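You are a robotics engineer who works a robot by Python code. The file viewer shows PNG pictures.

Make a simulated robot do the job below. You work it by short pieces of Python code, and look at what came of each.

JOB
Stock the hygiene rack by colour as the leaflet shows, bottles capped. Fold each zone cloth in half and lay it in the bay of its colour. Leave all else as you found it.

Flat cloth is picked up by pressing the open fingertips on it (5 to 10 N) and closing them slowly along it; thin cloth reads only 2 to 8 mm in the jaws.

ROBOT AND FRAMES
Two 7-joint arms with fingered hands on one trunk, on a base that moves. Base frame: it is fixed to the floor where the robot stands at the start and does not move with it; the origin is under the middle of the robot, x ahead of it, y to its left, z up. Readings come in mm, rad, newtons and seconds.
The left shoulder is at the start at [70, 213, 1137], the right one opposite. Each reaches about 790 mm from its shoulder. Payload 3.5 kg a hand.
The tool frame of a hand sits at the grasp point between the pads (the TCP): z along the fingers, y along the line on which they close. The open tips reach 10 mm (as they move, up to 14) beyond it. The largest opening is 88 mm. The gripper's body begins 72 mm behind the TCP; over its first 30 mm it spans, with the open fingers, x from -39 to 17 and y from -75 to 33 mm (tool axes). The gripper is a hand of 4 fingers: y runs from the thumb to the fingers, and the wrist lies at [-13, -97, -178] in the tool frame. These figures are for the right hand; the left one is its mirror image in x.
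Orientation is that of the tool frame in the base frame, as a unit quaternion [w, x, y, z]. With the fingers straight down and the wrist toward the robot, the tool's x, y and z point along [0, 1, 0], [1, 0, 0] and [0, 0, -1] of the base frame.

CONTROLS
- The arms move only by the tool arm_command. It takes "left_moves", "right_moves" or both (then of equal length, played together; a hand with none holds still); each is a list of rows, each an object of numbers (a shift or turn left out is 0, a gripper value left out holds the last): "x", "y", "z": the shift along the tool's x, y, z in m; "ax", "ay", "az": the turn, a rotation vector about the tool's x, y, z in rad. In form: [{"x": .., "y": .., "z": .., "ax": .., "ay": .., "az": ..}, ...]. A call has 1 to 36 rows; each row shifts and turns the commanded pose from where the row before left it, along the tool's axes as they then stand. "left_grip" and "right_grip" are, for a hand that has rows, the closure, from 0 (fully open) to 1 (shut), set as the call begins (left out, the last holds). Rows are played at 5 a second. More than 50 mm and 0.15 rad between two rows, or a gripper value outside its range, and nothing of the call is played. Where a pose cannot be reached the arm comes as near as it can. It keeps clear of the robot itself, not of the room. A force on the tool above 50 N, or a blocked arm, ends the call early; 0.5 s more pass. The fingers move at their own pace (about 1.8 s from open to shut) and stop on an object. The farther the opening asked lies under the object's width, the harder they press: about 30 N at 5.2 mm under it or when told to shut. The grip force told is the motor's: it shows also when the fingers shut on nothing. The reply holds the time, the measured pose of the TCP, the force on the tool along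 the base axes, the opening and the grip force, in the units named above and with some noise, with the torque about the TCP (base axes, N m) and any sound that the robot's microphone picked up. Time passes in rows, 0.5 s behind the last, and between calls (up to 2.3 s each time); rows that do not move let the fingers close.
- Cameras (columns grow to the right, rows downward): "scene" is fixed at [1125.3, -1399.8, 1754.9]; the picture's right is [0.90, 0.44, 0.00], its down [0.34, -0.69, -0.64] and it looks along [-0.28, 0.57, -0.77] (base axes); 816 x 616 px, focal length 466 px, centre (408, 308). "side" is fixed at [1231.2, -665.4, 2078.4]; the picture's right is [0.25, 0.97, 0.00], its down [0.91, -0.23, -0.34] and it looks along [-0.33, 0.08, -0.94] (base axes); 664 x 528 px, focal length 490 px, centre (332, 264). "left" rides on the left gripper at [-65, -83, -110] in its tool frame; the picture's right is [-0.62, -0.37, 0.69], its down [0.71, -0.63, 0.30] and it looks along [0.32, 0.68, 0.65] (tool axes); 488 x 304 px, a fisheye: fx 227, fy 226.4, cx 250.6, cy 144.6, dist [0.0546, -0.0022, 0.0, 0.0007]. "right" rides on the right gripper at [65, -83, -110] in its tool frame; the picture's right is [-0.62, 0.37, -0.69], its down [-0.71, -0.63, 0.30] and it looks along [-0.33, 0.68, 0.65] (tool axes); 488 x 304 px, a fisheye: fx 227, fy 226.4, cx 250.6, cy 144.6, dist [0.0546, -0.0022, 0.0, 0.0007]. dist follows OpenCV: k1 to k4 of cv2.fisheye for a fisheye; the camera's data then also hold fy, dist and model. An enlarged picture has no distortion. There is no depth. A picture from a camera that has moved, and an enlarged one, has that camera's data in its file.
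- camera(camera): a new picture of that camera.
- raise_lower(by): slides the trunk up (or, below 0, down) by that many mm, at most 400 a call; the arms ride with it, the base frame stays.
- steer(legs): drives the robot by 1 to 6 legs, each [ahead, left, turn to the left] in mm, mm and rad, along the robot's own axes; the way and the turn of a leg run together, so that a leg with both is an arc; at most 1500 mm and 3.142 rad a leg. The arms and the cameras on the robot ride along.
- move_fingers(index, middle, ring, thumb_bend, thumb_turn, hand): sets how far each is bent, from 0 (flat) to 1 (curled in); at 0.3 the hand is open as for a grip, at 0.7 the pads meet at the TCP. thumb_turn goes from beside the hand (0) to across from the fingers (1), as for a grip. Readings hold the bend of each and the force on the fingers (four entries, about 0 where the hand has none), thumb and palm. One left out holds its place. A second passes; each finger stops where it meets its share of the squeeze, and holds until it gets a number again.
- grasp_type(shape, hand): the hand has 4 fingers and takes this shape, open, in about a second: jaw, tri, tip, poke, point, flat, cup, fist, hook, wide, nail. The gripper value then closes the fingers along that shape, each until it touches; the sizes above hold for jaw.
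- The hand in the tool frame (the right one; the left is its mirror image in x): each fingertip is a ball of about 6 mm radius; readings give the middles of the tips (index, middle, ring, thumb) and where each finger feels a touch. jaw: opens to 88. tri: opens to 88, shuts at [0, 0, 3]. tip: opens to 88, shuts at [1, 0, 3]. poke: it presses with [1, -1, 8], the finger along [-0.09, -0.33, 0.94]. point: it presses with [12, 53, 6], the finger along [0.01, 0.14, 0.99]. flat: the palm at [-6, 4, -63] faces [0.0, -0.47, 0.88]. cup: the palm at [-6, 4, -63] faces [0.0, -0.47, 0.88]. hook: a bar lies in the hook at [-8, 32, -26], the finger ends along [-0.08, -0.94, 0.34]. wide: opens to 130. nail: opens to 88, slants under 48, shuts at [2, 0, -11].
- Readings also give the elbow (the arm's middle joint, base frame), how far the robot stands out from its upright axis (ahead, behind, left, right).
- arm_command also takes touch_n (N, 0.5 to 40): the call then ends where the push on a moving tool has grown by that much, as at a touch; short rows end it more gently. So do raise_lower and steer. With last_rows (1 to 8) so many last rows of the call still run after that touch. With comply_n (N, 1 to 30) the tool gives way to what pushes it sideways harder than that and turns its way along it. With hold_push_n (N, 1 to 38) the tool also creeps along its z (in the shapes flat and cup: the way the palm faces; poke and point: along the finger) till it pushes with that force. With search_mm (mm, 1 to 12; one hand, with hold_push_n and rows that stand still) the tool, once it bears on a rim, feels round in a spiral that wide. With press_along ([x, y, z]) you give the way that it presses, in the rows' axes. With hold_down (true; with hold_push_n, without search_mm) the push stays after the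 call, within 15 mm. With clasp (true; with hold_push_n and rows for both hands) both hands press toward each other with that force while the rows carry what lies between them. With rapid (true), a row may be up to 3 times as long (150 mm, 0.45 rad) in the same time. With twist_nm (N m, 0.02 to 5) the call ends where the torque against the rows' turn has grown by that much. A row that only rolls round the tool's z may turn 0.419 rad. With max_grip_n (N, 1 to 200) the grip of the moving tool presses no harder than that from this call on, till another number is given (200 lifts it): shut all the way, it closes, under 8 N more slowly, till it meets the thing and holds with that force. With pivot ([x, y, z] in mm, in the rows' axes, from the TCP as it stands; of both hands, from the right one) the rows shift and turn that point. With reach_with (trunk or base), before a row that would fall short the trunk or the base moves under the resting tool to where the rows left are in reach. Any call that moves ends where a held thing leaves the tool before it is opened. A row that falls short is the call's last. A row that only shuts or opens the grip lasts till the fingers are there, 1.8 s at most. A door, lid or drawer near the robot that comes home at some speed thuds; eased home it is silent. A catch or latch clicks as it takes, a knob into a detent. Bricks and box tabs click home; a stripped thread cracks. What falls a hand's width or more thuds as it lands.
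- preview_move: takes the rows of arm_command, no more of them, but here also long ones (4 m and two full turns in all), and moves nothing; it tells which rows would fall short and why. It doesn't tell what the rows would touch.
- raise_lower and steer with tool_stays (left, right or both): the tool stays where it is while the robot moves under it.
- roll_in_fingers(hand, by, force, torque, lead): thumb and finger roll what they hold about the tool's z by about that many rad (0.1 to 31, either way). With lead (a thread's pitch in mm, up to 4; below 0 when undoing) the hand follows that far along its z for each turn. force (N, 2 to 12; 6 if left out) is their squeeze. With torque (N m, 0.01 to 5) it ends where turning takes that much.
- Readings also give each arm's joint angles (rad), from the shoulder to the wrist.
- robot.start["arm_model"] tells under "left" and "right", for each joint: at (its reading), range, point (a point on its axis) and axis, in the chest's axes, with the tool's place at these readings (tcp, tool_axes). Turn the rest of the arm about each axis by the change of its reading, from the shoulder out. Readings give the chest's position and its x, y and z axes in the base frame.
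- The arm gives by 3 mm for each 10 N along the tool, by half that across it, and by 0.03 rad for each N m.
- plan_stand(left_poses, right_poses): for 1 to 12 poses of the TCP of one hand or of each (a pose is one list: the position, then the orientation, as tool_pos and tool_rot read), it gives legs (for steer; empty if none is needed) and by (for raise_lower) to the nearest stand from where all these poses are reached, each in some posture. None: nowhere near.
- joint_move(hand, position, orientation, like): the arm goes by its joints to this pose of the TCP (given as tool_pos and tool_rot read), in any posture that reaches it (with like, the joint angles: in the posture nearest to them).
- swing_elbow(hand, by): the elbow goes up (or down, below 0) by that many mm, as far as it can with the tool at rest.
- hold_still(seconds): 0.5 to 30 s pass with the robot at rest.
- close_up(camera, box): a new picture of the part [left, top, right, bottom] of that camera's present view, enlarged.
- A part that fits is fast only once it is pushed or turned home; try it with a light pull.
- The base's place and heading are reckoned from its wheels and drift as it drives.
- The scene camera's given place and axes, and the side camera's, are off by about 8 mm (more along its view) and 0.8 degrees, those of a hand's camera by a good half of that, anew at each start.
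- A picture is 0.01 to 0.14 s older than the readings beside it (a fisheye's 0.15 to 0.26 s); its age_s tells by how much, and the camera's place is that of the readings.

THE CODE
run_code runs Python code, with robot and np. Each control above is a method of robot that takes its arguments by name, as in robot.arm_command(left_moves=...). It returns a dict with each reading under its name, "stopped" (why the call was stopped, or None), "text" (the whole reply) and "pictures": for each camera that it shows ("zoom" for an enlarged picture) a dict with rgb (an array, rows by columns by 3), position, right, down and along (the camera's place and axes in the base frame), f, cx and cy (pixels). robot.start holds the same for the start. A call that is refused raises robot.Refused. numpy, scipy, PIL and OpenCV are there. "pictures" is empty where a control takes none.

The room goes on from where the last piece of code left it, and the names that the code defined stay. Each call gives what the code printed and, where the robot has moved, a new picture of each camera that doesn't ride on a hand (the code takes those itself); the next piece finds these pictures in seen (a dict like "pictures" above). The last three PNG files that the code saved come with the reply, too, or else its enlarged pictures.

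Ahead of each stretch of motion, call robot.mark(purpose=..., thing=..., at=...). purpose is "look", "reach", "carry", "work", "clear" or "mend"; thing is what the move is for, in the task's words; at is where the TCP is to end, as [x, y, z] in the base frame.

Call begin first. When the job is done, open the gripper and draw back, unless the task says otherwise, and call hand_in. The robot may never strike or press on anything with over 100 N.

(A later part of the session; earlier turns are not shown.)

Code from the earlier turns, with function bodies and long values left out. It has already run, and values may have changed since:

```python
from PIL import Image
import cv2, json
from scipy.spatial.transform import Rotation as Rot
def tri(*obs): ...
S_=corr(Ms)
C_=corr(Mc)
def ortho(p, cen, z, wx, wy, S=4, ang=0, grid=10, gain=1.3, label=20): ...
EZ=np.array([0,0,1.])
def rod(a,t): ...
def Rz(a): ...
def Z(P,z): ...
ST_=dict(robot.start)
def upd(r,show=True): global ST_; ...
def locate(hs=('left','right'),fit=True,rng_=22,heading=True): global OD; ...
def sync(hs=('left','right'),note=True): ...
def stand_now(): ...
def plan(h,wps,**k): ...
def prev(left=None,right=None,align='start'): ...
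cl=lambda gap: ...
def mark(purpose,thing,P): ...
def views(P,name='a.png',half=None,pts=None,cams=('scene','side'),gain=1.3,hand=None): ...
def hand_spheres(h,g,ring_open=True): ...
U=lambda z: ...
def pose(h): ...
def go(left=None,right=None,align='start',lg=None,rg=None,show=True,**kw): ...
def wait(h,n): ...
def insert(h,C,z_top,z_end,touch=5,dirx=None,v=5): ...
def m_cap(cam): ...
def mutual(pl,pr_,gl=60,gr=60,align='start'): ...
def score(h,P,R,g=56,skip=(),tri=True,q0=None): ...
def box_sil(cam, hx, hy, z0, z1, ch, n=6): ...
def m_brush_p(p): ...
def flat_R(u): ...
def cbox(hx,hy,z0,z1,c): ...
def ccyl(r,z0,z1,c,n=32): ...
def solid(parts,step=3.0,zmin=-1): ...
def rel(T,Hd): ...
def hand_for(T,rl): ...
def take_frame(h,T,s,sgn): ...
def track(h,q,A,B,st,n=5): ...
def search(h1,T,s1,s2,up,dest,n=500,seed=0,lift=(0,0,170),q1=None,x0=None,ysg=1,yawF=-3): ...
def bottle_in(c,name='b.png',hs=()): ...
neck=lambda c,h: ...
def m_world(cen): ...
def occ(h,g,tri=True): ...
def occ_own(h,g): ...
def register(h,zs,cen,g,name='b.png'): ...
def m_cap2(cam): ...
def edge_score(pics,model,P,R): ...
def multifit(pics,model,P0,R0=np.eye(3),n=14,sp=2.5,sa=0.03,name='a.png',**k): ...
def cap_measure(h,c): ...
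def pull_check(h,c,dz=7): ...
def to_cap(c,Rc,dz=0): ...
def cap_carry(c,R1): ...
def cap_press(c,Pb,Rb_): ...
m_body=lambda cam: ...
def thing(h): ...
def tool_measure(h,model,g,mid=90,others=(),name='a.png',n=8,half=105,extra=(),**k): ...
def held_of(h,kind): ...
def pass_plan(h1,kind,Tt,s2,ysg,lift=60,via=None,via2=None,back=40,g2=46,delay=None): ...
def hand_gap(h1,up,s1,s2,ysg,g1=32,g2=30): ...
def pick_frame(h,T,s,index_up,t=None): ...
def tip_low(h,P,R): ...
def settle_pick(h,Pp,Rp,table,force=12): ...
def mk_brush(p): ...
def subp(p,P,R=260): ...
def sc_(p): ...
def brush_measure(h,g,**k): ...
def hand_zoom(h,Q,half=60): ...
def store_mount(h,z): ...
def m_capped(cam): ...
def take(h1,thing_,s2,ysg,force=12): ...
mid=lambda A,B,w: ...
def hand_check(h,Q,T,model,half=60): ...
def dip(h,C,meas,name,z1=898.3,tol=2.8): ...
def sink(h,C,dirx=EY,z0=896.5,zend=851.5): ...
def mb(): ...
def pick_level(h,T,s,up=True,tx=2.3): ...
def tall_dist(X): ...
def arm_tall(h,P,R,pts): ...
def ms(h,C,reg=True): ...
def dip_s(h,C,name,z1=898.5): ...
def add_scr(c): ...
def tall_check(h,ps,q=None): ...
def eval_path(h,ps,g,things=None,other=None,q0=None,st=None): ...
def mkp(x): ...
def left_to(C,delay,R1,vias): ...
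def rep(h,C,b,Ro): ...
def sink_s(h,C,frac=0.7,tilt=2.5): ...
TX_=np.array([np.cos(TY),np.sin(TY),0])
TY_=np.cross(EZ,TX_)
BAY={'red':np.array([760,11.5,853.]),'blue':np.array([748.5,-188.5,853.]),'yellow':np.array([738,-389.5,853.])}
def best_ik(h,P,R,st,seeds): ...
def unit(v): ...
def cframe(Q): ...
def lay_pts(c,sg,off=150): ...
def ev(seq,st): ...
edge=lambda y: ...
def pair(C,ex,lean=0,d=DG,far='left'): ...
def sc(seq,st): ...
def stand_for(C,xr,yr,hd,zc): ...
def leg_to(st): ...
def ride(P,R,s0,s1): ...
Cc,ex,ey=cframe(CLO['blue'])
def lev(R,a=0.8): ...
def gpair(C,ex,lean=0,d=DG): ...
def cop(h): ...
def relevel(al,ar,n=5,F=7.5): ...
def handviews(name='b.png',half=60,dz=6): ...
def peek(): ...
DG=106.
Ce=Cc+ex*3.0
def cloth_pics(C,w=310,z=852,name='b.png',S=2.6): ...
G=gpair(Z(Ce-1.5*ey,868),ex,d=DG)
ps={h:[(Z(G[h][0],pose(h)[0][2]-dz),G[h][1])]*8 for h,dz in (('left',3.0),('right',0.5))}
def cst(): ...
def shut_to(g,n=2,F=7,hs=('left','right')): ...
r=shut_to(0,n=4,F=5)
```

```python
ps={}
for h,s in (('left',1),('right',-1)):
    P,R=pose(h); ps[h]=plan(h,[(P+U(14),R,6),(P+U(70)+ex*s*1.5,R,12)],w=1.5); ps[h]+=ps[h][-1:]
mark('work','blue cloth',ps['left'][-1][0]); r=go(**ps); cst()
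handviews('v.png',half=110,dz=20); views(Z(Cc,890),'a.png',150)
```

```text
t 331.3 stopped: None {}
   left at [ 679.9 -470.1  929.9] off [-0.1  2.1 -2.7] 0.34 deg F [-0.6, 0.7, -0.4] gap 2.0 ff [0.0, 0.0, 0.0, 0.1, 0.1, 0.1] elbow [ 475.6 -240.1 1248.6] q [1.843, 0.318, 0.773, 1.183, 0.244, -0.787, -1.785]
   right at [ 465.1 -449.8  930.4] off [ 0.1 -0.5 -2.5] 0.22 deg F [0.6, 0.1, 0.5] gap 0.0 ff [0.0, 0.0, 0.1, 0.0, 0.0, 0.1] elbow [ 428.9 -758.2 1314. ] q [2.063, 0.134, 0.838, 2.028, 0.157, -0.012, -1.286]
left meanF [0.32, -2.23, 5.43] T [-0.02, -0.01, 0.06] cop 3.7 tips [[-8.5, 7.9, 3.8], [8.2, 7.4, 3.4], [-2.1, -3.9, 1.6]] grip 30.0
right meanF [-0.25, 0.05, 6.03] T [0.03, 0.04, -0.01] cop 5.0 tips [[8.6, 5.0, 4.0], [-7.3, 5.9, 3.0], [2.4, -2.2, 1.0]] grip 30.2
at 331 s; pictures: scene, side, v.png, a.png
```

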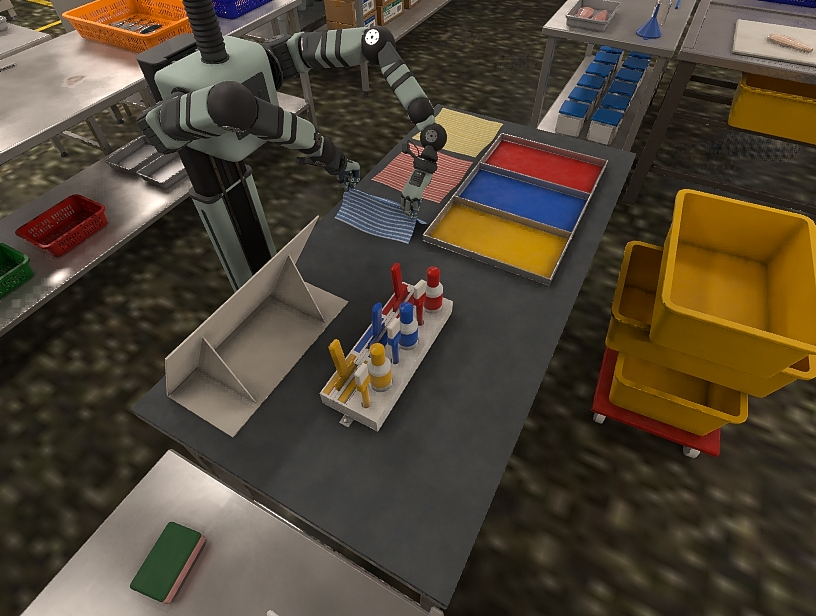

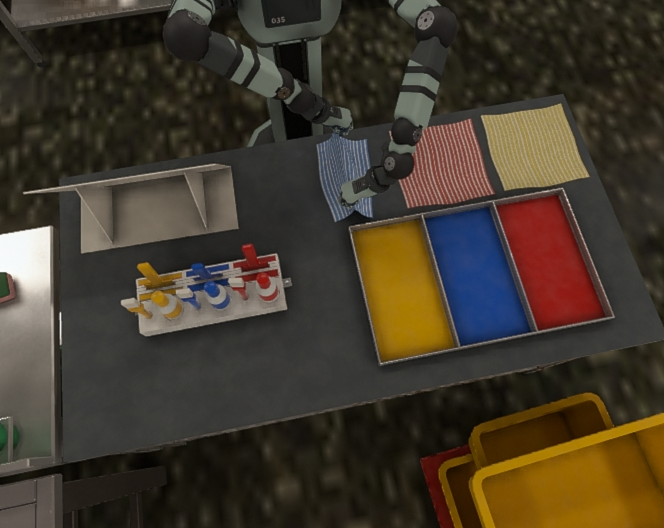

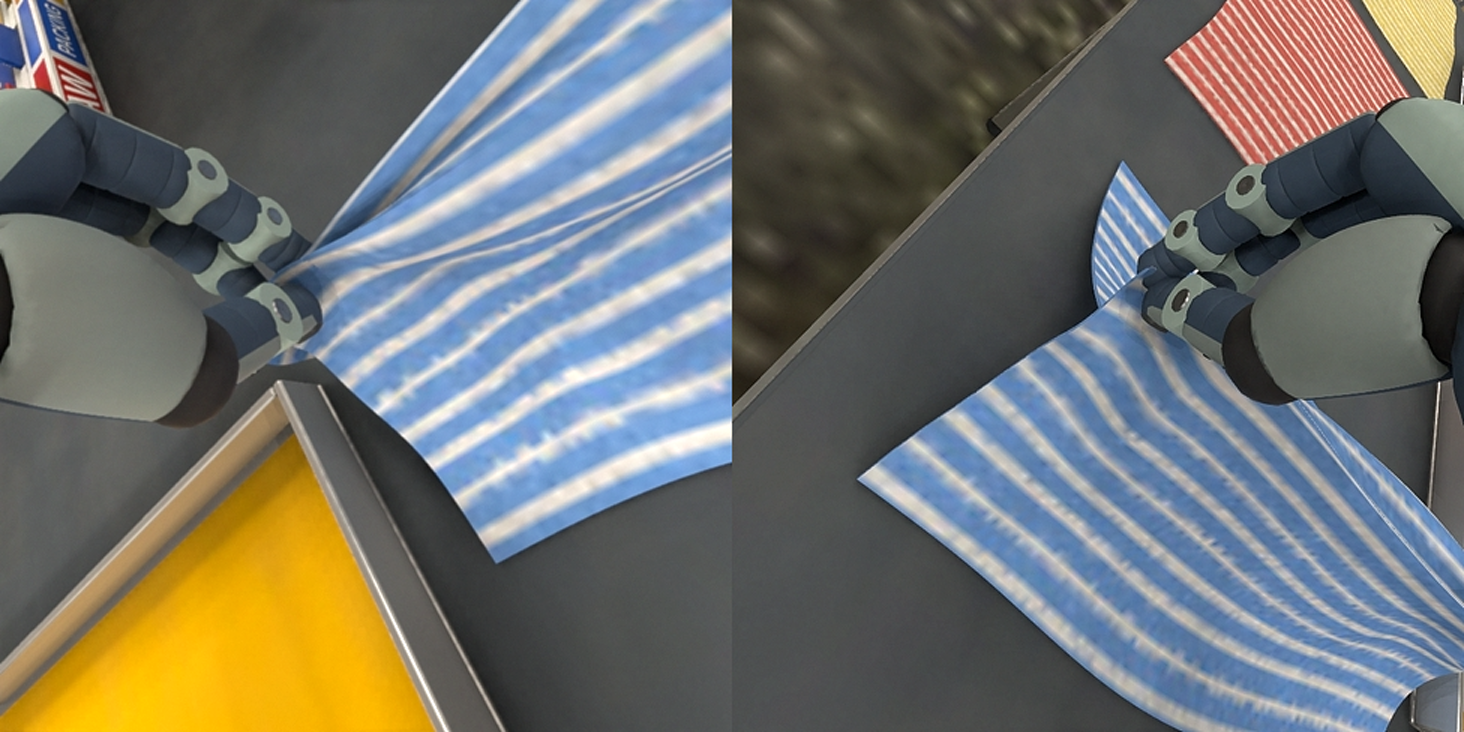

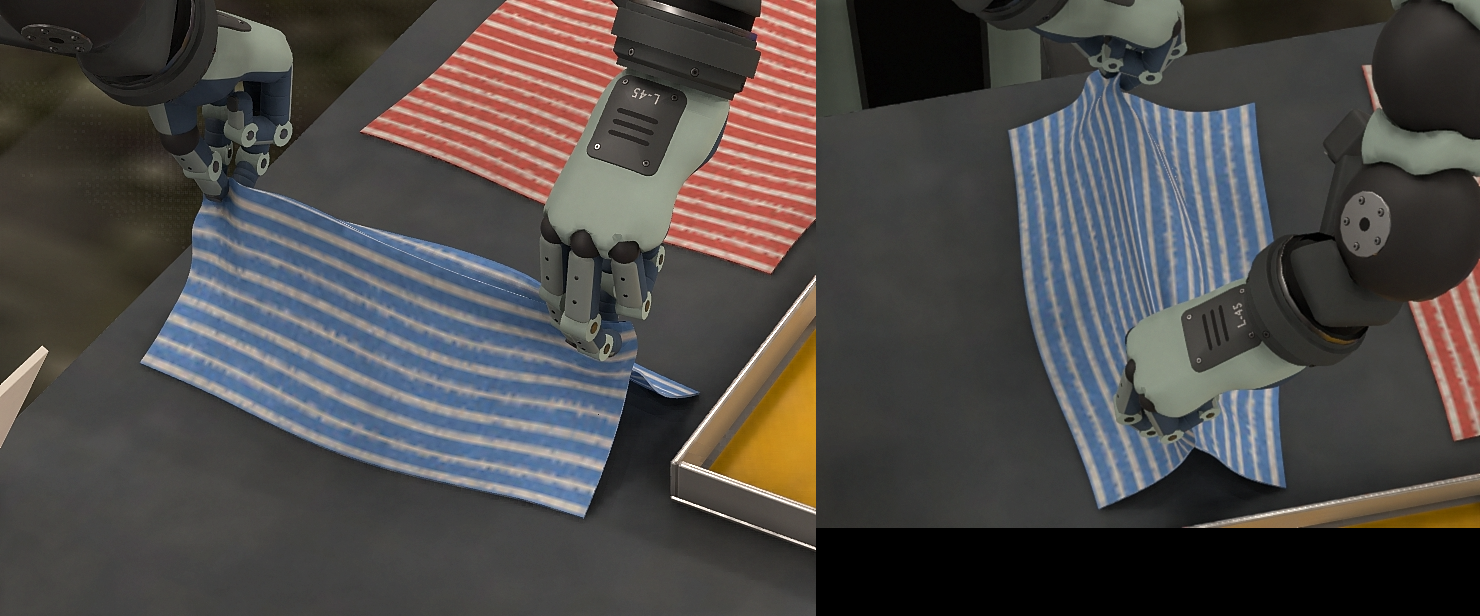

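```python
def lpair(C,ex,lean=0,d=107.,fw=(0,0)):
    G=gpair(C,ex,0,d); ey=np.cross(EZ,ex); B=rod(ex,-np.radians(lean))
    return {h:(G[h][0],B@rod(ey,-np.radians(f))@G[h][1]) for h,f in zip(('left','right'),fw)}
print(lpair(np.zeros(3),TX_,0,fw=(15,0))['left'][1][:,2])
def lay_pts(c,sg,off=147):
    M=BAY[c]+TX_*off
    S=lambda s,hgt:Z(M+sg*TY_*(s-97.5),853+hgt)
    return [(S(-20,145),0),(S(45,95),5*sg),(S(100,48),15*sg),(S(145,24),22*sg)]
for c in ('blue','red'):
  M=BAY[c]+TX_*147
  for fw in (0,12,20):
    seq=[lpair(P,TX_,l,fw=(fw,0)) for P,l in lay_pts(c,-1)]; res=[]
    for zc in (1190,1130):
      for hd in (-0.35,-0.25,-0.15,-0.056,0.05,0.12):
        for y in ((M[1]+d_ for d_ in (90,60,30,0,-30,-60)) if c=='blue' else (-110,)):
            st=(edge(y)-8,y,hd,zc); m,det=sc(seq,st); res.append((round(float(m),2),np.round(st,2).tolist(),[tuple(map(float,d)) for d in det]))
    res.sort(key=lambda r:-r[0]); print(c,fw,res[:3],[r_ for r_ in res if r_[1][3]==1190 and r_[1][2]==-0.06][:1])
```

```text
[ 0.3 -0.  -1. ]
blue 0 [(0.27, [421.65, -136.19, -0.35, 1130.0], [(0.1, 0.97), (-0.03, 1.65)]), (0.24, [421.65, -136.19, -0.35, 1190.0], [(0.08, 0.9), (-0.06, 1.67)]), (0.23, [420.02, -166.19, -0.25, 1130.0], [(0.01, 0.88), (-0.01, 1.67)])] [(0.11, [415.16, -256.19, -0.06, 1190.0], [(-0.13, 0.68), (-0.09, 1.58)])]
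blue 12 [(0.36, [423.27, -106.19, -0.35, 1130.0], [(0.1, 1.13), (0.06, 1.72)]), (0.34, [423.27, -106.19, -0.35, 1190.0], [(0.08, 1.07), (0.04, 1.73)]), (0.32, [421.65, -136.19, -0.25, 1130.0], [(0.02, 1.07), (0.09, 1.75)])] [(0.25, [416.78, -226.19, -0.06, 1190.0], [(-0.05, 0.97), (0.01, 1.69)])]
blue 20 [(0.38, [421.65, -136.19, -0.25, 1130.0], [(0.08, 1.24), (0.09, 1.75)]), (0.36, [421.65, -136.19, -0.25, 1190.0], [(0.06, 1.18), (0.06, 1.77)]), (0.36, [423.27, -106.19, -0.35, 1130.0], [(0.14, 1.28), (0.06, 1.72)])] [(0.31, [416.78, -226.19, -0.06, 1190.0], [(0.03, 1.16), (0.01, 1.69)])]
red 0 [(0.06, [423.06, -110.0, 0.05, 1130.0], [(-0.19, 0.59), (-0.13, 1.45)]), (0.03, [423.06, -110.0, -0.06, 1130.0], [(0.05, 0.84), (-0.27, 1.32)]), (0.02, [423.06, -110.0, -0.06, 1190.0], [(0.03, 0.81), (-0.28, 1.34)])] [(0.02, [423.06, -110.0, -0.06, 1190.0], [(0.03, 0.81), (-0.28, 1.34)])]
red 12 [(0.18, [423.06, -110.0, 0.12, 1130.0], [(-0.12, 0.89), (-0.04, 1.53)]), (0.17, [423.06, -110.0, 0.05, 1130.0], [(0.01, 1.01), (-0.13, 1.45)]), (0.16, [423.06, -110.0, 0.05, 1190.0], [(-0.01, 0.97), (-0.14, 1.47)])] [(0.02, [423.06, -110.0, -0.06, 1190.0], [(0.18, 1.16), (-0.28, 1.34)])]
red 20 [(0.26, [423.06, -110.0, 0.12, 1130.0], [(-0.01, 1.11), (-0.04, 1.53)]), (0.25, [423.06, -110.0, 0.12, 1190.0], [(-0.04, 1.05), (-0.05, 1.55)]), (0.17, [423.06, -110.0, 0.05, 1130.0], [(0.11, 1.21), (-0.13, 1.45)])] [(0.02, [423.06, -110.0, -0.06, 1190.0], [(0.26, 1.32), (-0.28, 1.34)])]
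at 331 s; pictures: none, as the robot has not moved
```

```python
SB=(edge(-160)-12,-160,-0.27,1190)
print(SB,sc([lpair(P,TX_,l) for P,l in lay_pts('blue',-1)],SB))
s0=stand_now(); SB=SB[:3]+(s0[3],)
dh=np.linalg.norm(pose('left')[0]-pose('right')[0])/2; print('half span',dh)
A=lpair(Z(lay_pts('blue',-1)[0][0],1008),TX_,0,d=dh+1.0)
T={h:ride(*A[h],SB,s0) for h in A}
for h in T: print(h,T[h][0],pose(h)[0],np.degrees(Rot.from_matrix(pose(h)[1].T@T[h][1]).magnitude()))
ps={}
for h in T:
    P,R=pose(h); ps[h]=plan(h,[(Z(P+0.12*(T[h][0]-P),985),mid(R,T[h][1],0.12),15),(T[h][0],T[h][1],15)],w=2.5); ps[h]+=ps[h][-1:]
print([len(p) for p in ps.values()]); print([round(np.linalg.norm(a[0]-b[0]),1) for a,b in zip(ps['left'],ps['right'])])
r=prev(**ps)
```

```text
(416.3589059372915, -160, -0.27, 1190) (np.float64(0.17644781128667322), [(np.float64(-0.01), np.float64(0.79)), (np.float64(-0.04), np.float64(1.67))])
half span 107.88864031281027
left [ 677.2 -309.7 1008. ] [ 679.9 -470.1  929.9] 13.14105873093553
right [ 461.8 -341.6 1008. ] [ 465.1 -449.8  930.4] 12.989821881027733
[17, 14]
[np.float64(215.8), np.float64(215.7), np.float64(215.6), np.float64(215.5), np.float64(215.5), np.float64(215.6), np.float64(215.8), np.float64(215.9), np.float64(216.1), np.float64(216.3), np.float64(216.4), np.float64(216.2), np.float64(216.0), np.float64(216.6)]
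preview: every row is in reach
left
at 331 s; pictures: scene, side
```

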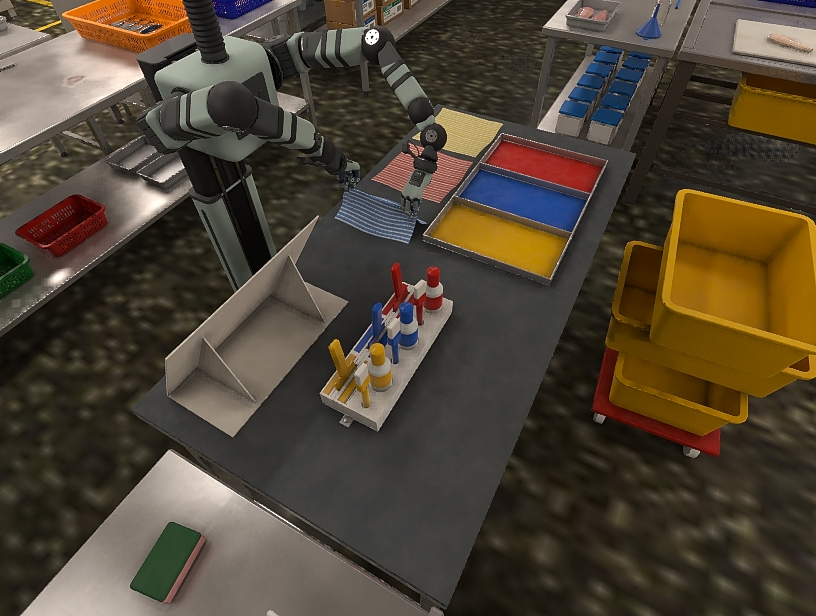

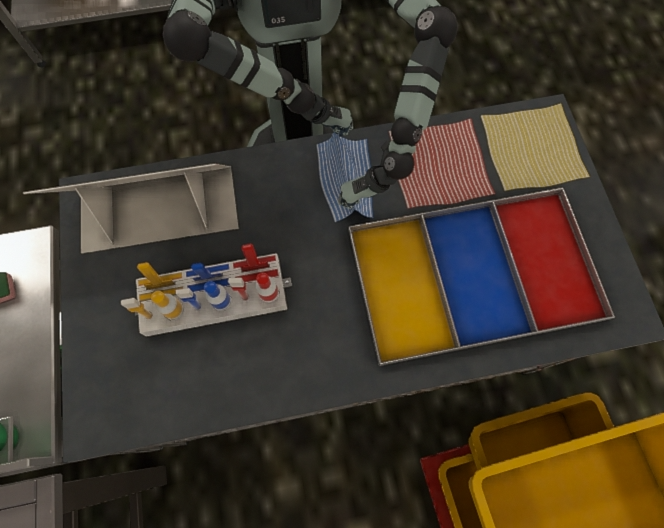

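```python
from scipy.spatial.transform import Slerp
def plan2(wps,w=2.0,wmax=0.1,still=0,start=None):
    hs=list(wps[0][0]); K=[start or {h:pose(h) for h in hs}]+[wp[0] for wp in wps]; T=[0]
    for a,b,wp in zip(K,K[1:],wps):
        T.append(T[-1]+max(max(np.linalg.norm(a[h][0]-b[h][0])/wp[1],Rot.from_matrix(a[h][1].T@b[h][1]).magnitude()/wmax,1e-3) for h in hs))
    n=int(np.ceil(T[-1]+w-1e-6)); T=np.array(T)*(n-w)/T[-1]; out={}
    for h in hs:
        sl=Slerp(T,Rot.from_matrix([k[h][1] for k in K])); Ps=np.array([k[h][0] for k in K]); o=[]
        for k in range(1,n+1):
            tt=np.clip(np.linspace(k-w,k,21),0,T[-1]); o.append((np.array([np.interp(tt,T,Ps[:,i]).mean() for i in range(3)]),sl(tt).mean().as_matrix()))
        out[h]=o+o[-1:]*still
    return out
V={h:(Z(pose(h)[0]+0.1*(T[h][0]-pose(h)[0]),988),mid(pose(h)[1],T[h][1],0.1)) for h in T}
ps=plan2([(V,14),(T,18)],w=2.5,still=3)
print(len(ps['left']),[round(float(np.linalg.norm(a[0]-b[0])),1) for a,b in zip(ps['left'],ps['right'])])
mark('carry','blue cloth',T['left'][0]); r=go(**ps); cst()
Cm=(pose('left')[0]+pose('right')[0])/2
handviews('v.png',half=130,dz=45); views(Cm-U(50),'a.png',150)
```

```text
18 [215.8, 215.7, 215.6, 215.5, 215.4, 215.3, 215.1, 215.1, 215.2, 215.4, 215.8, 216.4, 217.1, 217.6, 217.8, 217.8, 217.8, 217.8]
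t 335.0 stopped: None {}
   left at [ 677.3 -309.  1007.2] off [ 0.   1.8 -2.4] 0.29 deg F [-1.3, 0.1, 0.1] gap 1.8 ff [0.1, 0.1, 0.0, 0.0, 0.1, 0.0] elbow [ 413.6 -133.1 1300.1] q [2.138, 0.686, 0.649, 1.37, 0.386, -0.86, -1.84]
   right at [ 462.1 -341.3 1007.1] off [ 0.8  0.9 -2.5] 0.71 deg F [2.3, 0.8, -0.1] gap 0.0 ff [0.0, 0.1, 0.0, 0.0, 0.0, 0.1] elbow [ 411.3 -673.6 1341.6] q [2.168, -0.124, 1.045, 1.709, 0.206, -0.353, -1.203]
left meanF [-1.9, -0.11, -0.39] T [0.0, 0.01, 0.0] cop -0.0 tips [[-8.0, 6.7, 3.9], [8.2, 7.4, 3.4], [-1.2, -4.3, 0.8]] grip 30.1
right meanF [1.85, 0.4, 0.09] T [0.04, 0.0, 0.01] cop 40.0 tips [[8.1, 3.9, 4.1], [-7.3, 5.9, 3.0], [2.4, -2.2, 1.0]] grip 29.7
at 337 s; pictures: scene, side, v.png, a.png
```

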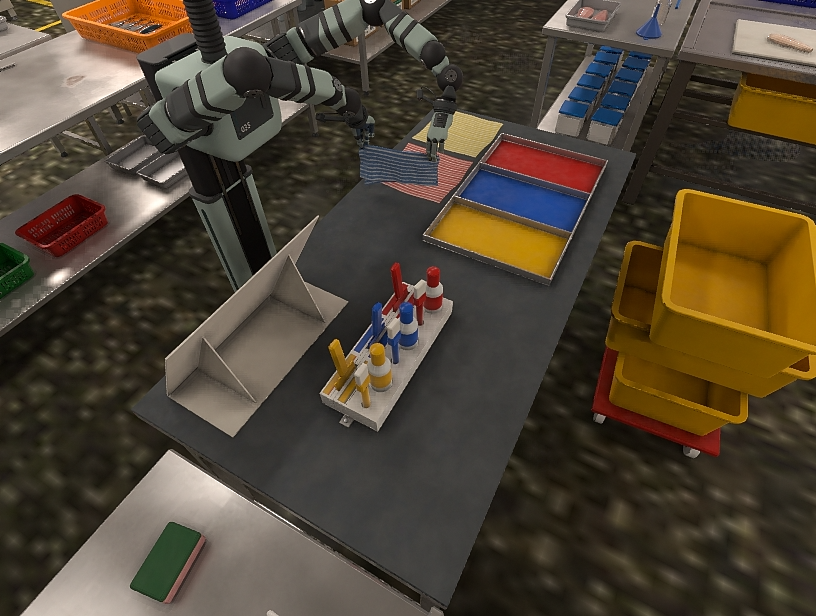

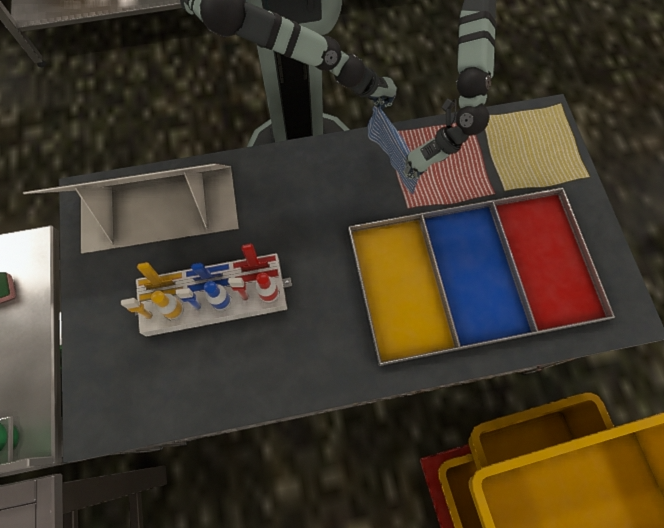

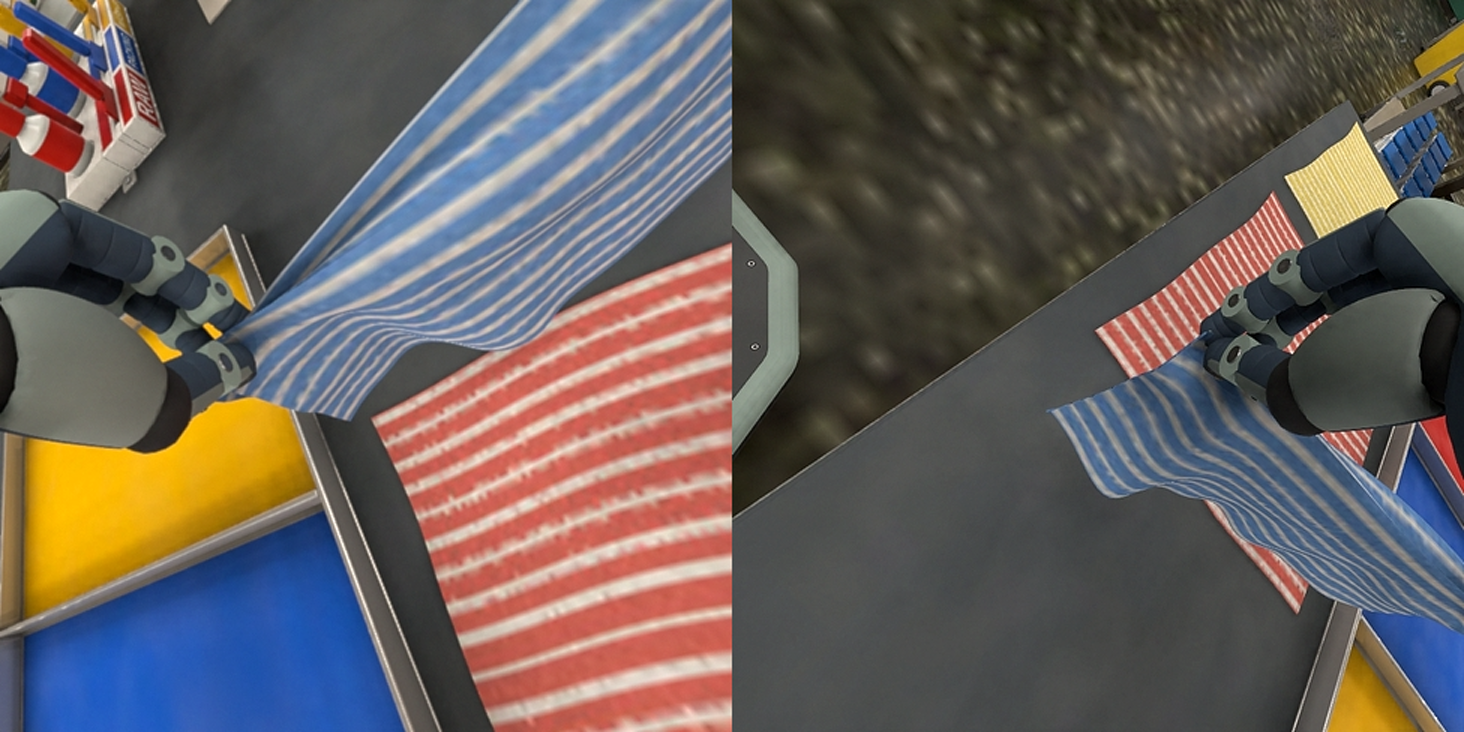

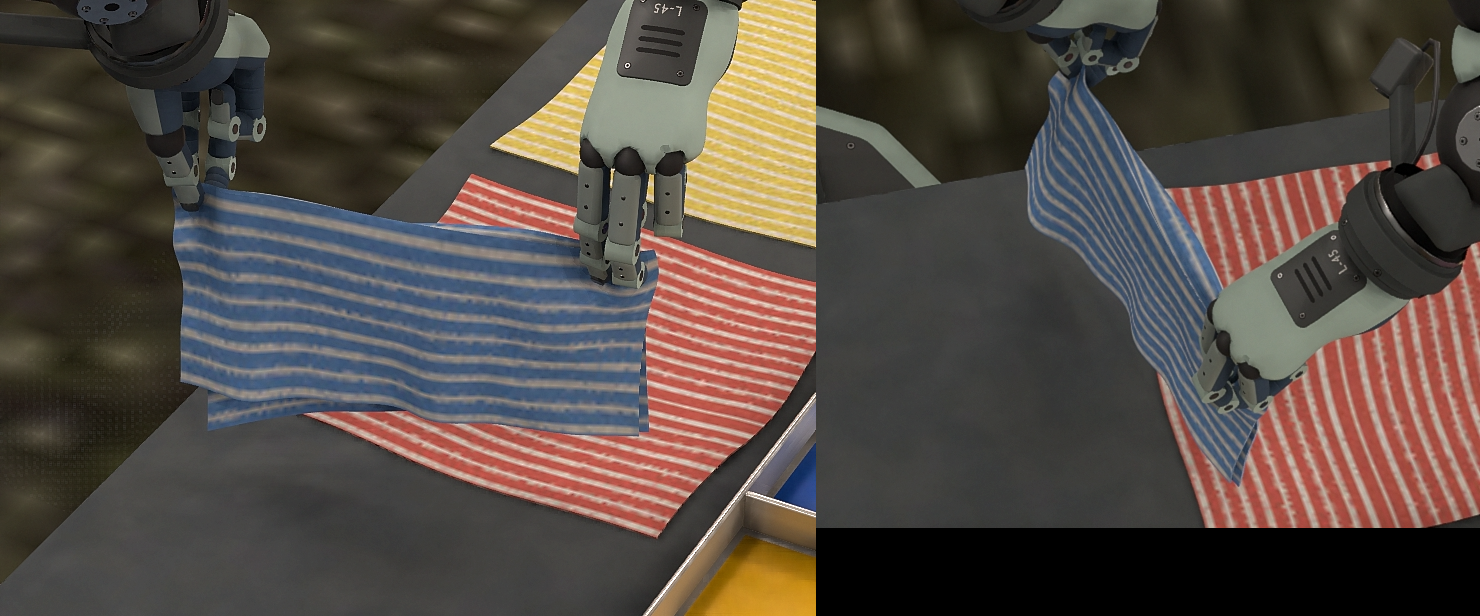

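```python
Q=np.array([455,-342,940.]); V_=views(Q,'a.png',75)
zr=hand_zoom('right',Q,70); Image.fromarray(cv2.resize(np.clip(zr['rgb']*1.4,0,255).astype(np.uint8),None,fx=2,fy=2,interpolation=cv2.INTER_CUBIC)).save('v.png'); print(zr['rgb'].shape)
```

```text
(488, 488, 3)
at 340 s; pictures: a.png, v.png
```

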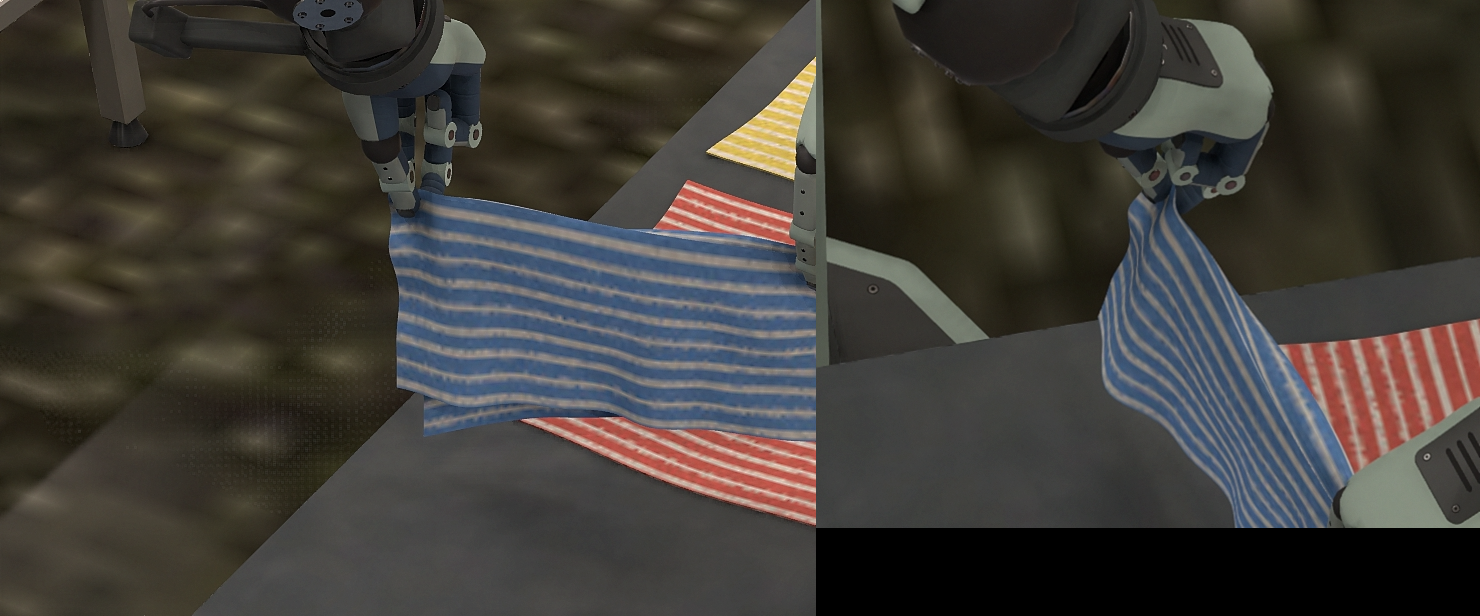

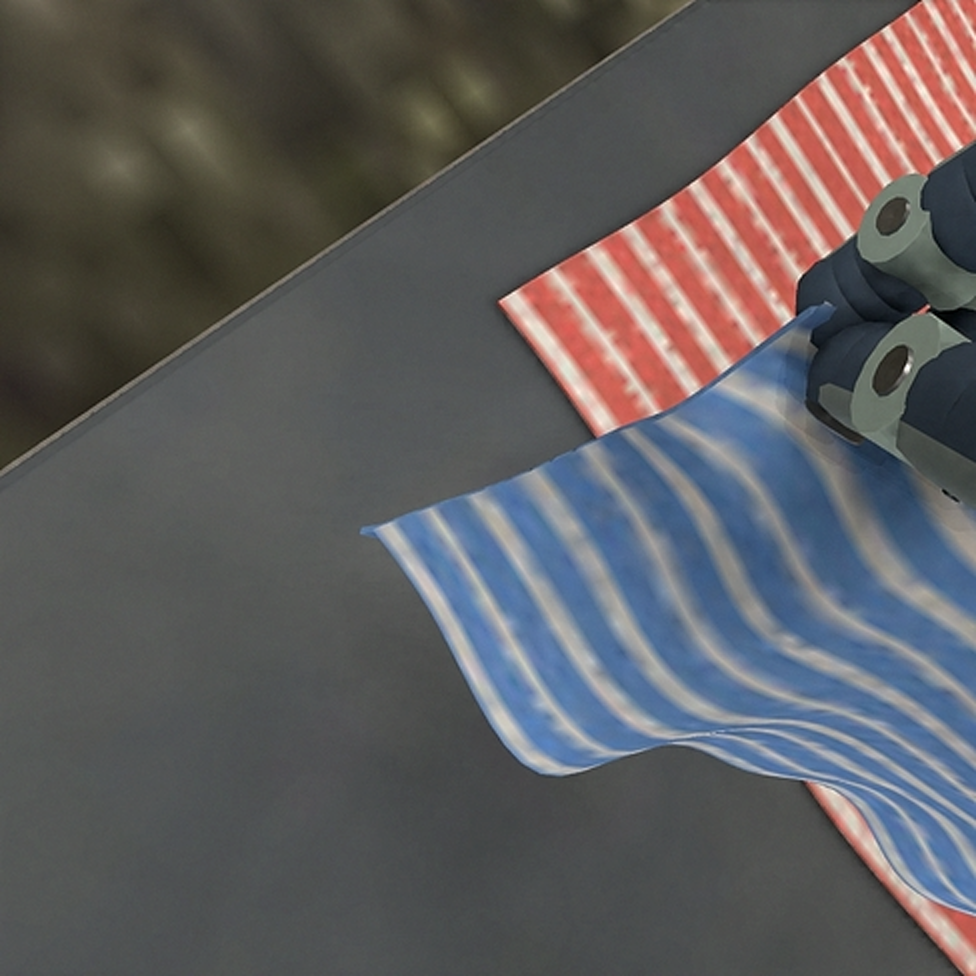

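```python
print('front',tri((V_['scene'],(398,387)),(zr,(374/2,527/2)),(V_['side'],(1099-816,317))))
print('rear',tri((V_['scene'],(425,436)),(zr,(361/2,531/2))))
print('apex',tri((V_['scene'],(410,193)),(zr,(828/2,305/2))), pose('right')[0])
Q2=np.array([690,-309,940.]); V2=views(Q2,'a.png',75); zl=hand_zoom('left',Q2,70); Image.fromarray(cv2.resize(np.clip(zl['rgb']*1.4,0,255).astype(np.uint8),None,fx=2,fy=2,interpolation=cv2.INTER_CUBIC)).save('v.png')
```

```text
front (array([ 453.9, -360.3,  905.9]), [np.float64(0.35963949980612636), np.float64(0.8678756303672056), np.float64(0.7805283658381701)])
rear (array([ 460.9, -349.8,  870.6]), [np.float64(0.2168657199947718), np.float64(0.21686571999469062)])
apex (array([ 454. , -332.1,  998.9]), [np.float64(1.677633061161998), np.float64(1.6776330611619117)]) [ 462.1 -341.3 1007.1]
at 341 s; pictures: a.png, v.png
```

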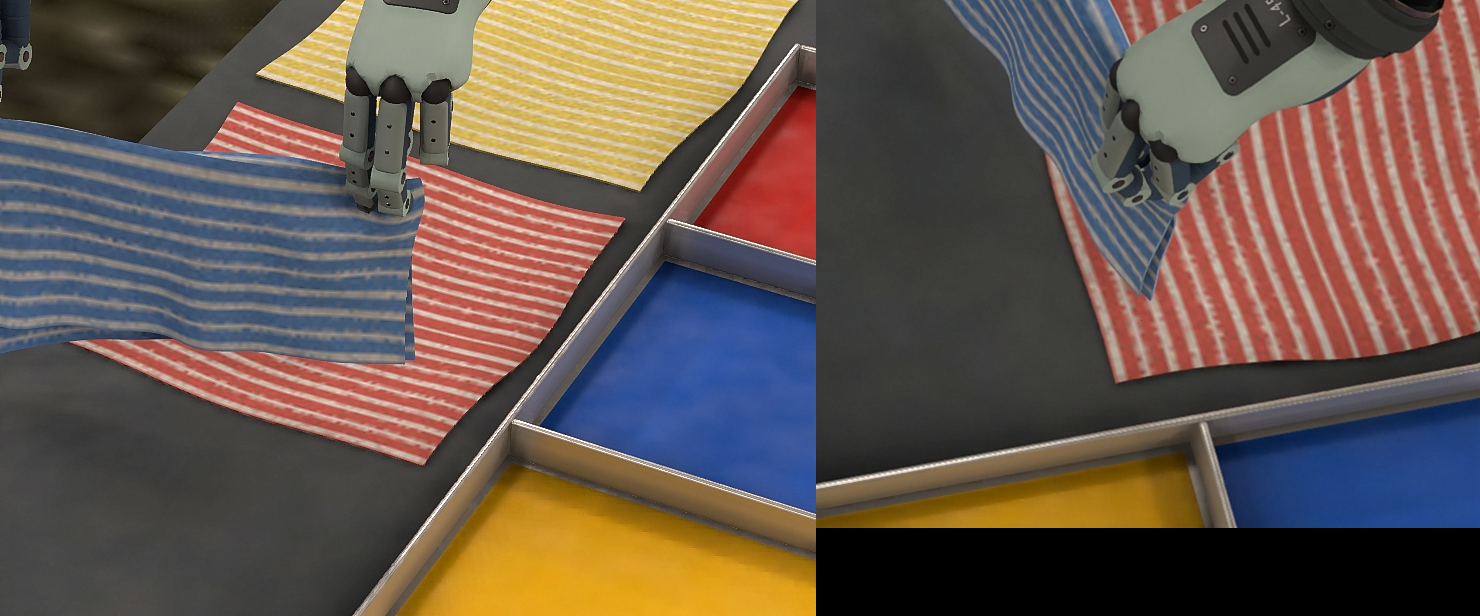

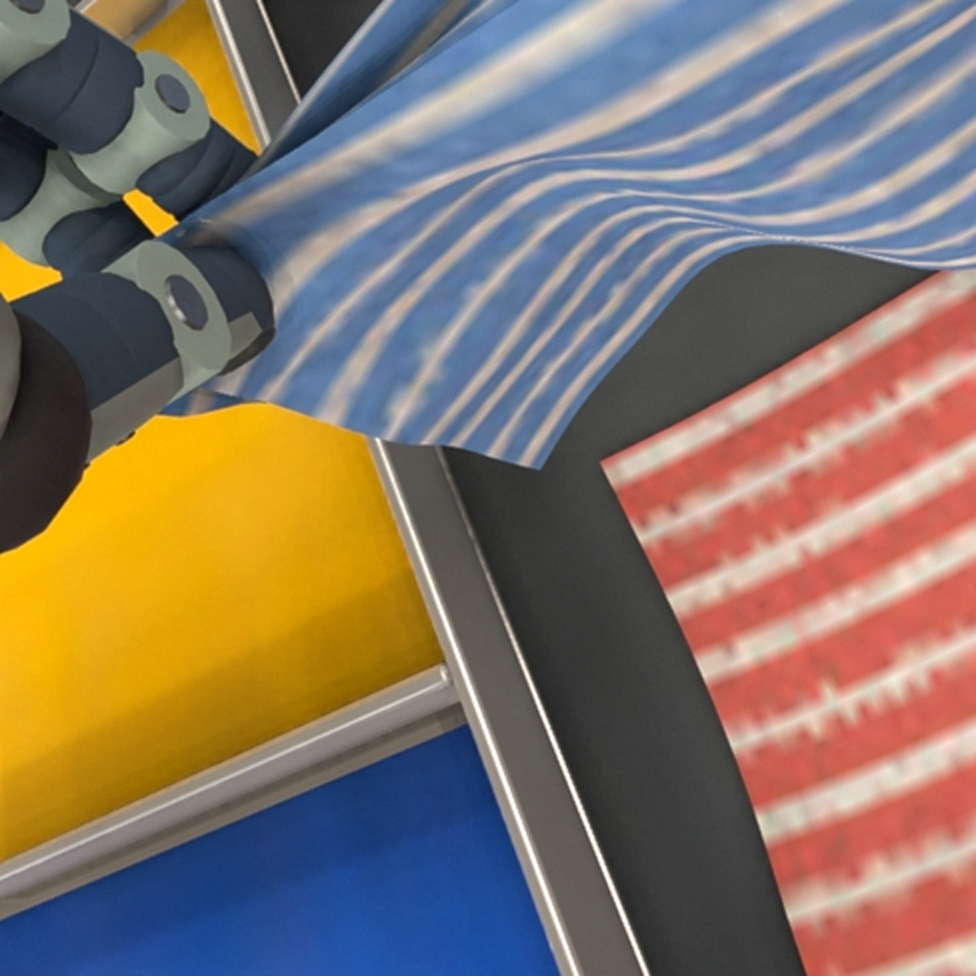

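```python
def leg_to(st):
    s0=stand_now(); d=(Rz(-s0[2])@np.array([st[0]-s0[0],st[1]-s0[1],0]))[:2]; th=st[2]-s0[2]
    if abs(th)>1e-4: d=np.linalg.solve(np.array([[np.sin(th),-(1-np.cos(th))],[1-np.cos(th),np.sin(th)]])/th,d)
    return [float(d[0]),float(d[1]),float(th)]
u=unit(pose('left')[0]-pose('right')[0])
ps=plan2([({h:(pose(h)[0]+U(14)-s*u*0.7,pose(h)[1]) for h,s in (('left',1),('right',-1))},10)],w=1)
mark('carry','blue cloth',Z(A['left'][0],1021)); go(**ps)
L=leg_to(SB); print(L)
r=upd(robot.steer(legs=[L])); sync(); print(stand_now(),SB)
HB={'left':np.zeros(3),'right':np.zeros(3)}
locate(); locate(rng_=12); print(stand_now())
for h in ('left','right'): print(h,pose(h)[0],A[h][0])
Cm=(pose('left')[0]+pose('right')[0])/2; V_=views(Cm-U(70),'a.png',170)
```

```text
t 342.6 stopped: None {}
   left at [ 676.8 -308.8 1020.7] off [ 0.6  0.8 -1.2] 0.16 deg F [-1.7, -0.5, -0.1] gap 1.8 ff [0.1, 0.0, 0.0, 0.0, 0.0, 0.0] elbow [ 411.4 -135.8 1306.1] q [2.171, 0.682, 0.646, 1.37, 0.398, -0.883, -1.829]
   right at [ 462.6 -341.  1021.1] off [-0.5  0.6 -0.2] 0.35 deg F [1.6, 0.5, -0.1] gap 0.0 ff [0.0, 0.0, 0.0, 0.0, 0.0, 0.1] elbow [ 407.9 -677.2 1349. ] q [2.196, -0.113, 1.061, 1.707, 0.211, -0.38, -1.187]
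[245.25338405058193, 387.8619824904053, -0.19932254884650327]
t 346.2 stopped: None
  l [1004.3, -83.9, 1020.7] F [-0.7, -0.2, 0.2] gap 1.8 grip 30.0 ff [0.1, 0.1, 0.0, 0.0, 0.1, 0.1] q [2.173, 0.684, 0.646, 1.374, 0.4, -0.881, -1.829]
  r [789.5, -73.4, 1018.5] F [1.2, -0.6, -0.2] gap 0.0 grip 30.0 ff [0.0, 0.1, 0.0, 0.0, 0.0, 0.0] q [2.194, -0.113, 1.061, 1.703, 0.208, -0.391, -1.194]
(np.float64(416.75904082512176), np.float64(-155.30374583832565), np.float64(-0.2676774511534968), np.float64(1190.7104206376184)) (416.3589059372915, -160, -0.27, np.float64(1190.9104206376185))
left [('side', 0.94, np.float64(0.97)), ('scene', 0.92, np.float64(0.9))] seen-expected [-0.3  0.1  0.9] gap 0.03
right [('side', 0.45, np.float64(0.3))] 
OD [6.2 2.2 1.3 1.5] res px [ 0.2 -0.  -0.1  0.4]
left [('side', 0.93, np.float64(0.97)), ('scene', 0.92, np.float64(0.9))] seen-expected [ 0.1  0.5 -0.3] gap 0.38
right [('side', 0.44, np.float64(0.3))] 
OD [6.4 2.6 1.  1.5] res px [-0.2 -0.8  1.   0.4]
(np.float64(416.69559216649947), np.float64(-154.61670637213606), np.float64(-0.26752793763794247), np.float64(1191.098976696211))
left [1009.4  -80.8 1020.3] [1010.2  -84.6 1008. ]
right [ 794.8  -70.9 1020.3] [ 792.7  -73.2 1008. ]
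at 347 s; pictures: scene, side, a.png
```

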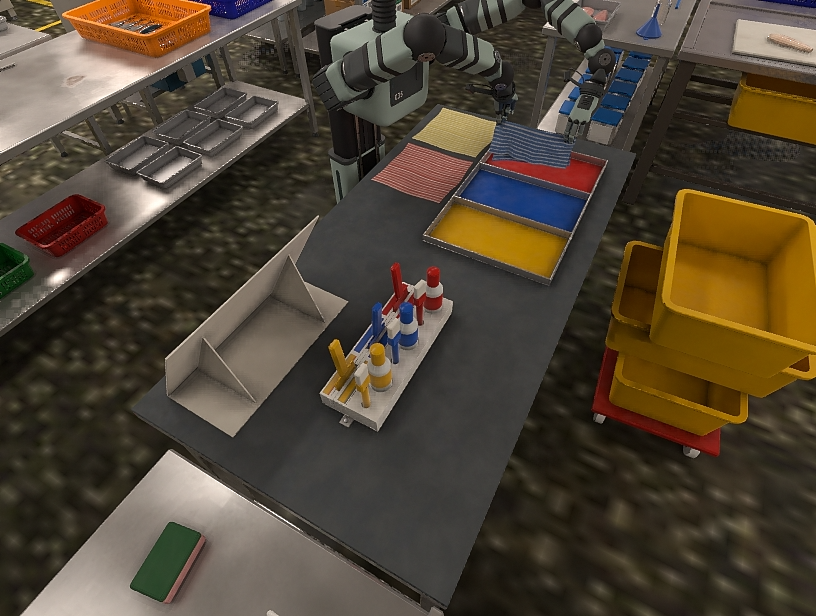

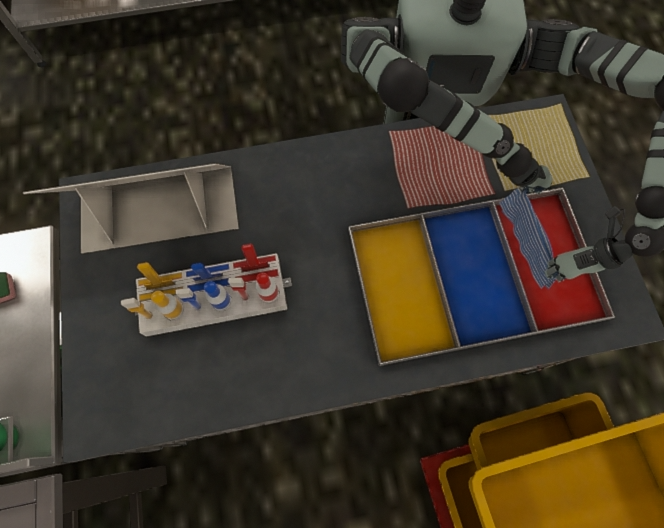

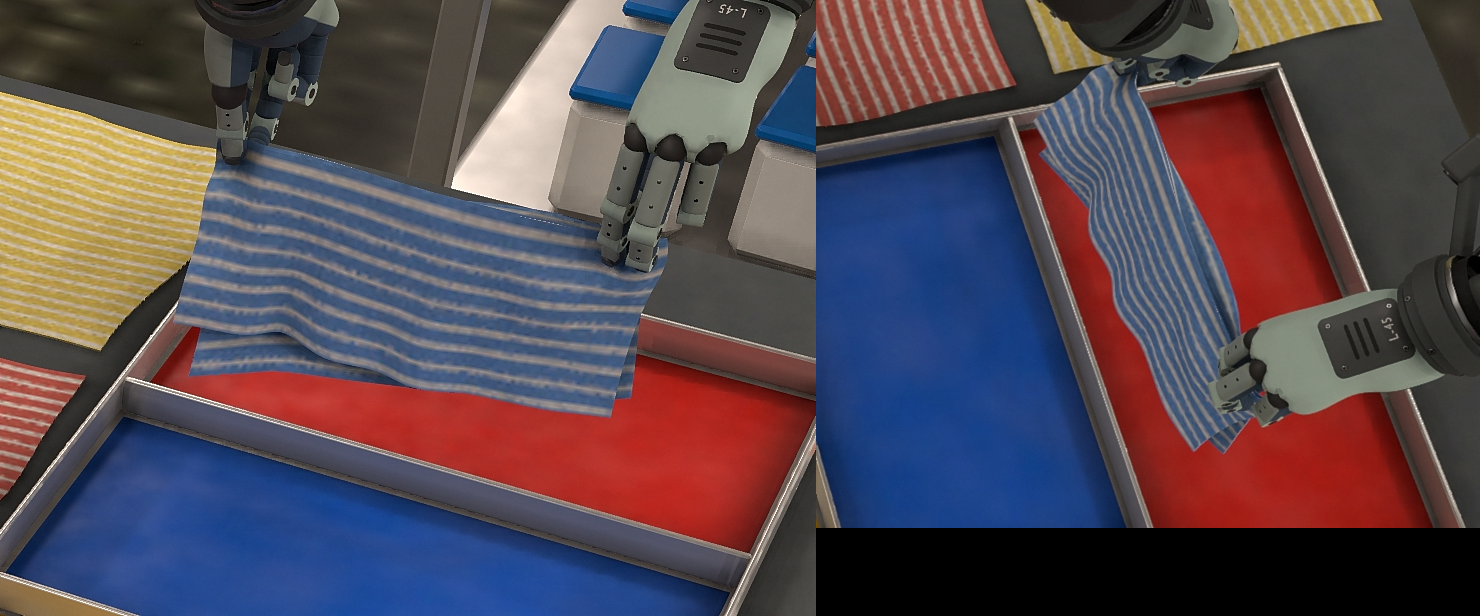

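```python
im=np.hstack([ortho(S_,(930,-200),875,430,680,S=1.25,grid=10,label=50),ortho(C_,(930,-200),875,430,680,S=1.25,grid=10,label=50)])
def tray_lines():
    L=[]
    for c in BAY:
        for s in (1,-1): L.append((BAY[c]+TY_*s*98,BAY[c]+TY_*s*98+TX_*365))
        L.append((BAY[c]+TY_*98,BAY[c]-TY_*98))
    return L
for a,b in tray_lines():
    for p in np.linspace(a,b,12):
        for k in (0,850): cv2.circle(im,(int(round((340-(p[1]+200))*1.25))+k,int(round((215-(p[0]-930))*1.25))),1,(0,255,0),-1)
Image.fromarray(im).save('b.png')
def tray_dist(X):
    d=[]
    for c in BAY:
        u=(X-BAY[c])@TX_; v=(X-BAY[c])@TY_; z=np.maximum(X[:,2]-876,0)
        for s in (1,-1): d.append(np.linalg.norm([np.maximum(np.abs(v-s*100)-2.5,0),np.maximum(np.abs(u-182)-187,0),z],axis=0))
        for e in (-2.5,367.5): d.append(np.linalg.norm([np.maximum(np.abs(u-e)-2.5,0),np.maximum(np.abs(v)-102,0),z],axis=0))
    return np.min(d,0)
def tclear(h,ps,g):
    c,r=hand_spheres(h,g,False); return round(float(min((tray_dist(P+c@R.T)-r).min() for P,R in ps)),1), round(float(min(((P+c@R.T)[:,2]-r).min() for P,R in ps)),1)
def lay_plan(c,pts,off=147,d=108.2,fw=(0,0),sg=-1,w=2.5):
    M=BAY[c]+TX_*off
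    return plan2([(lpair(Z(M+sg*TY_*(s-98),z),TX_,sg*l,d=d,fw=fw),v) for s,z,l,v in pts],w=w,still=2)
ps=lay_plan('blue',[(-27,976,0,14),(20,960,3,14),(80,922,8,14),(125,886,13,13),(152,872,15,10)])
print(len(ps['left']))
for h in ps: print(h,tclear(h,ps[h],2),tclear(h,ps[h][-1:],30),tclear(h,ps[h][-1:],40)); print(eval_path(h,ps[h],2))
r=prev(**ps)
```

```text
24
left (16.6, 862.0) (6.2, 858.5) (1.9, 857.2)
{'e': np.float64(0.08971759095397694), 'q2': np.float64(0.04654997661994613), 'q4': np.float64(1.3647846067195508), 'stand': np.float64(643.1059810085986), 'tall': np.float64(417.9119962130429), 'thing': 1000000000.0, 'lim': np.float64(0.44797997661994615), 'dq': np.float64(2.34019181620271), 'q': array([ 1.7,  0. ,  0.7,  0.9,  0.4, -0.7, -1.6])}
right (17.4, 862.0) (8.2, 858.4) (3.9, 857.1)
{'e': np.float64(0.1097910557119274), 'q2': np.float64(-0.13475546418979048), 'q4': np.float64(1.886173156309105), 'stand': np.float64(211.38108163515187), 'tall': np.float64(251.86340607098919), 'thing': 1000000000.0, 'lim': np.float64(0.2666745358102095), 'dq': np.float64(2.9297044833345374), 'q': array([ 1.8,  0.4,  0.6,  1.8, -0.2, -0.4, -1.8])}
preview: every row is in reach
left
at 348 s; pictures: scene, side, b.png
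```

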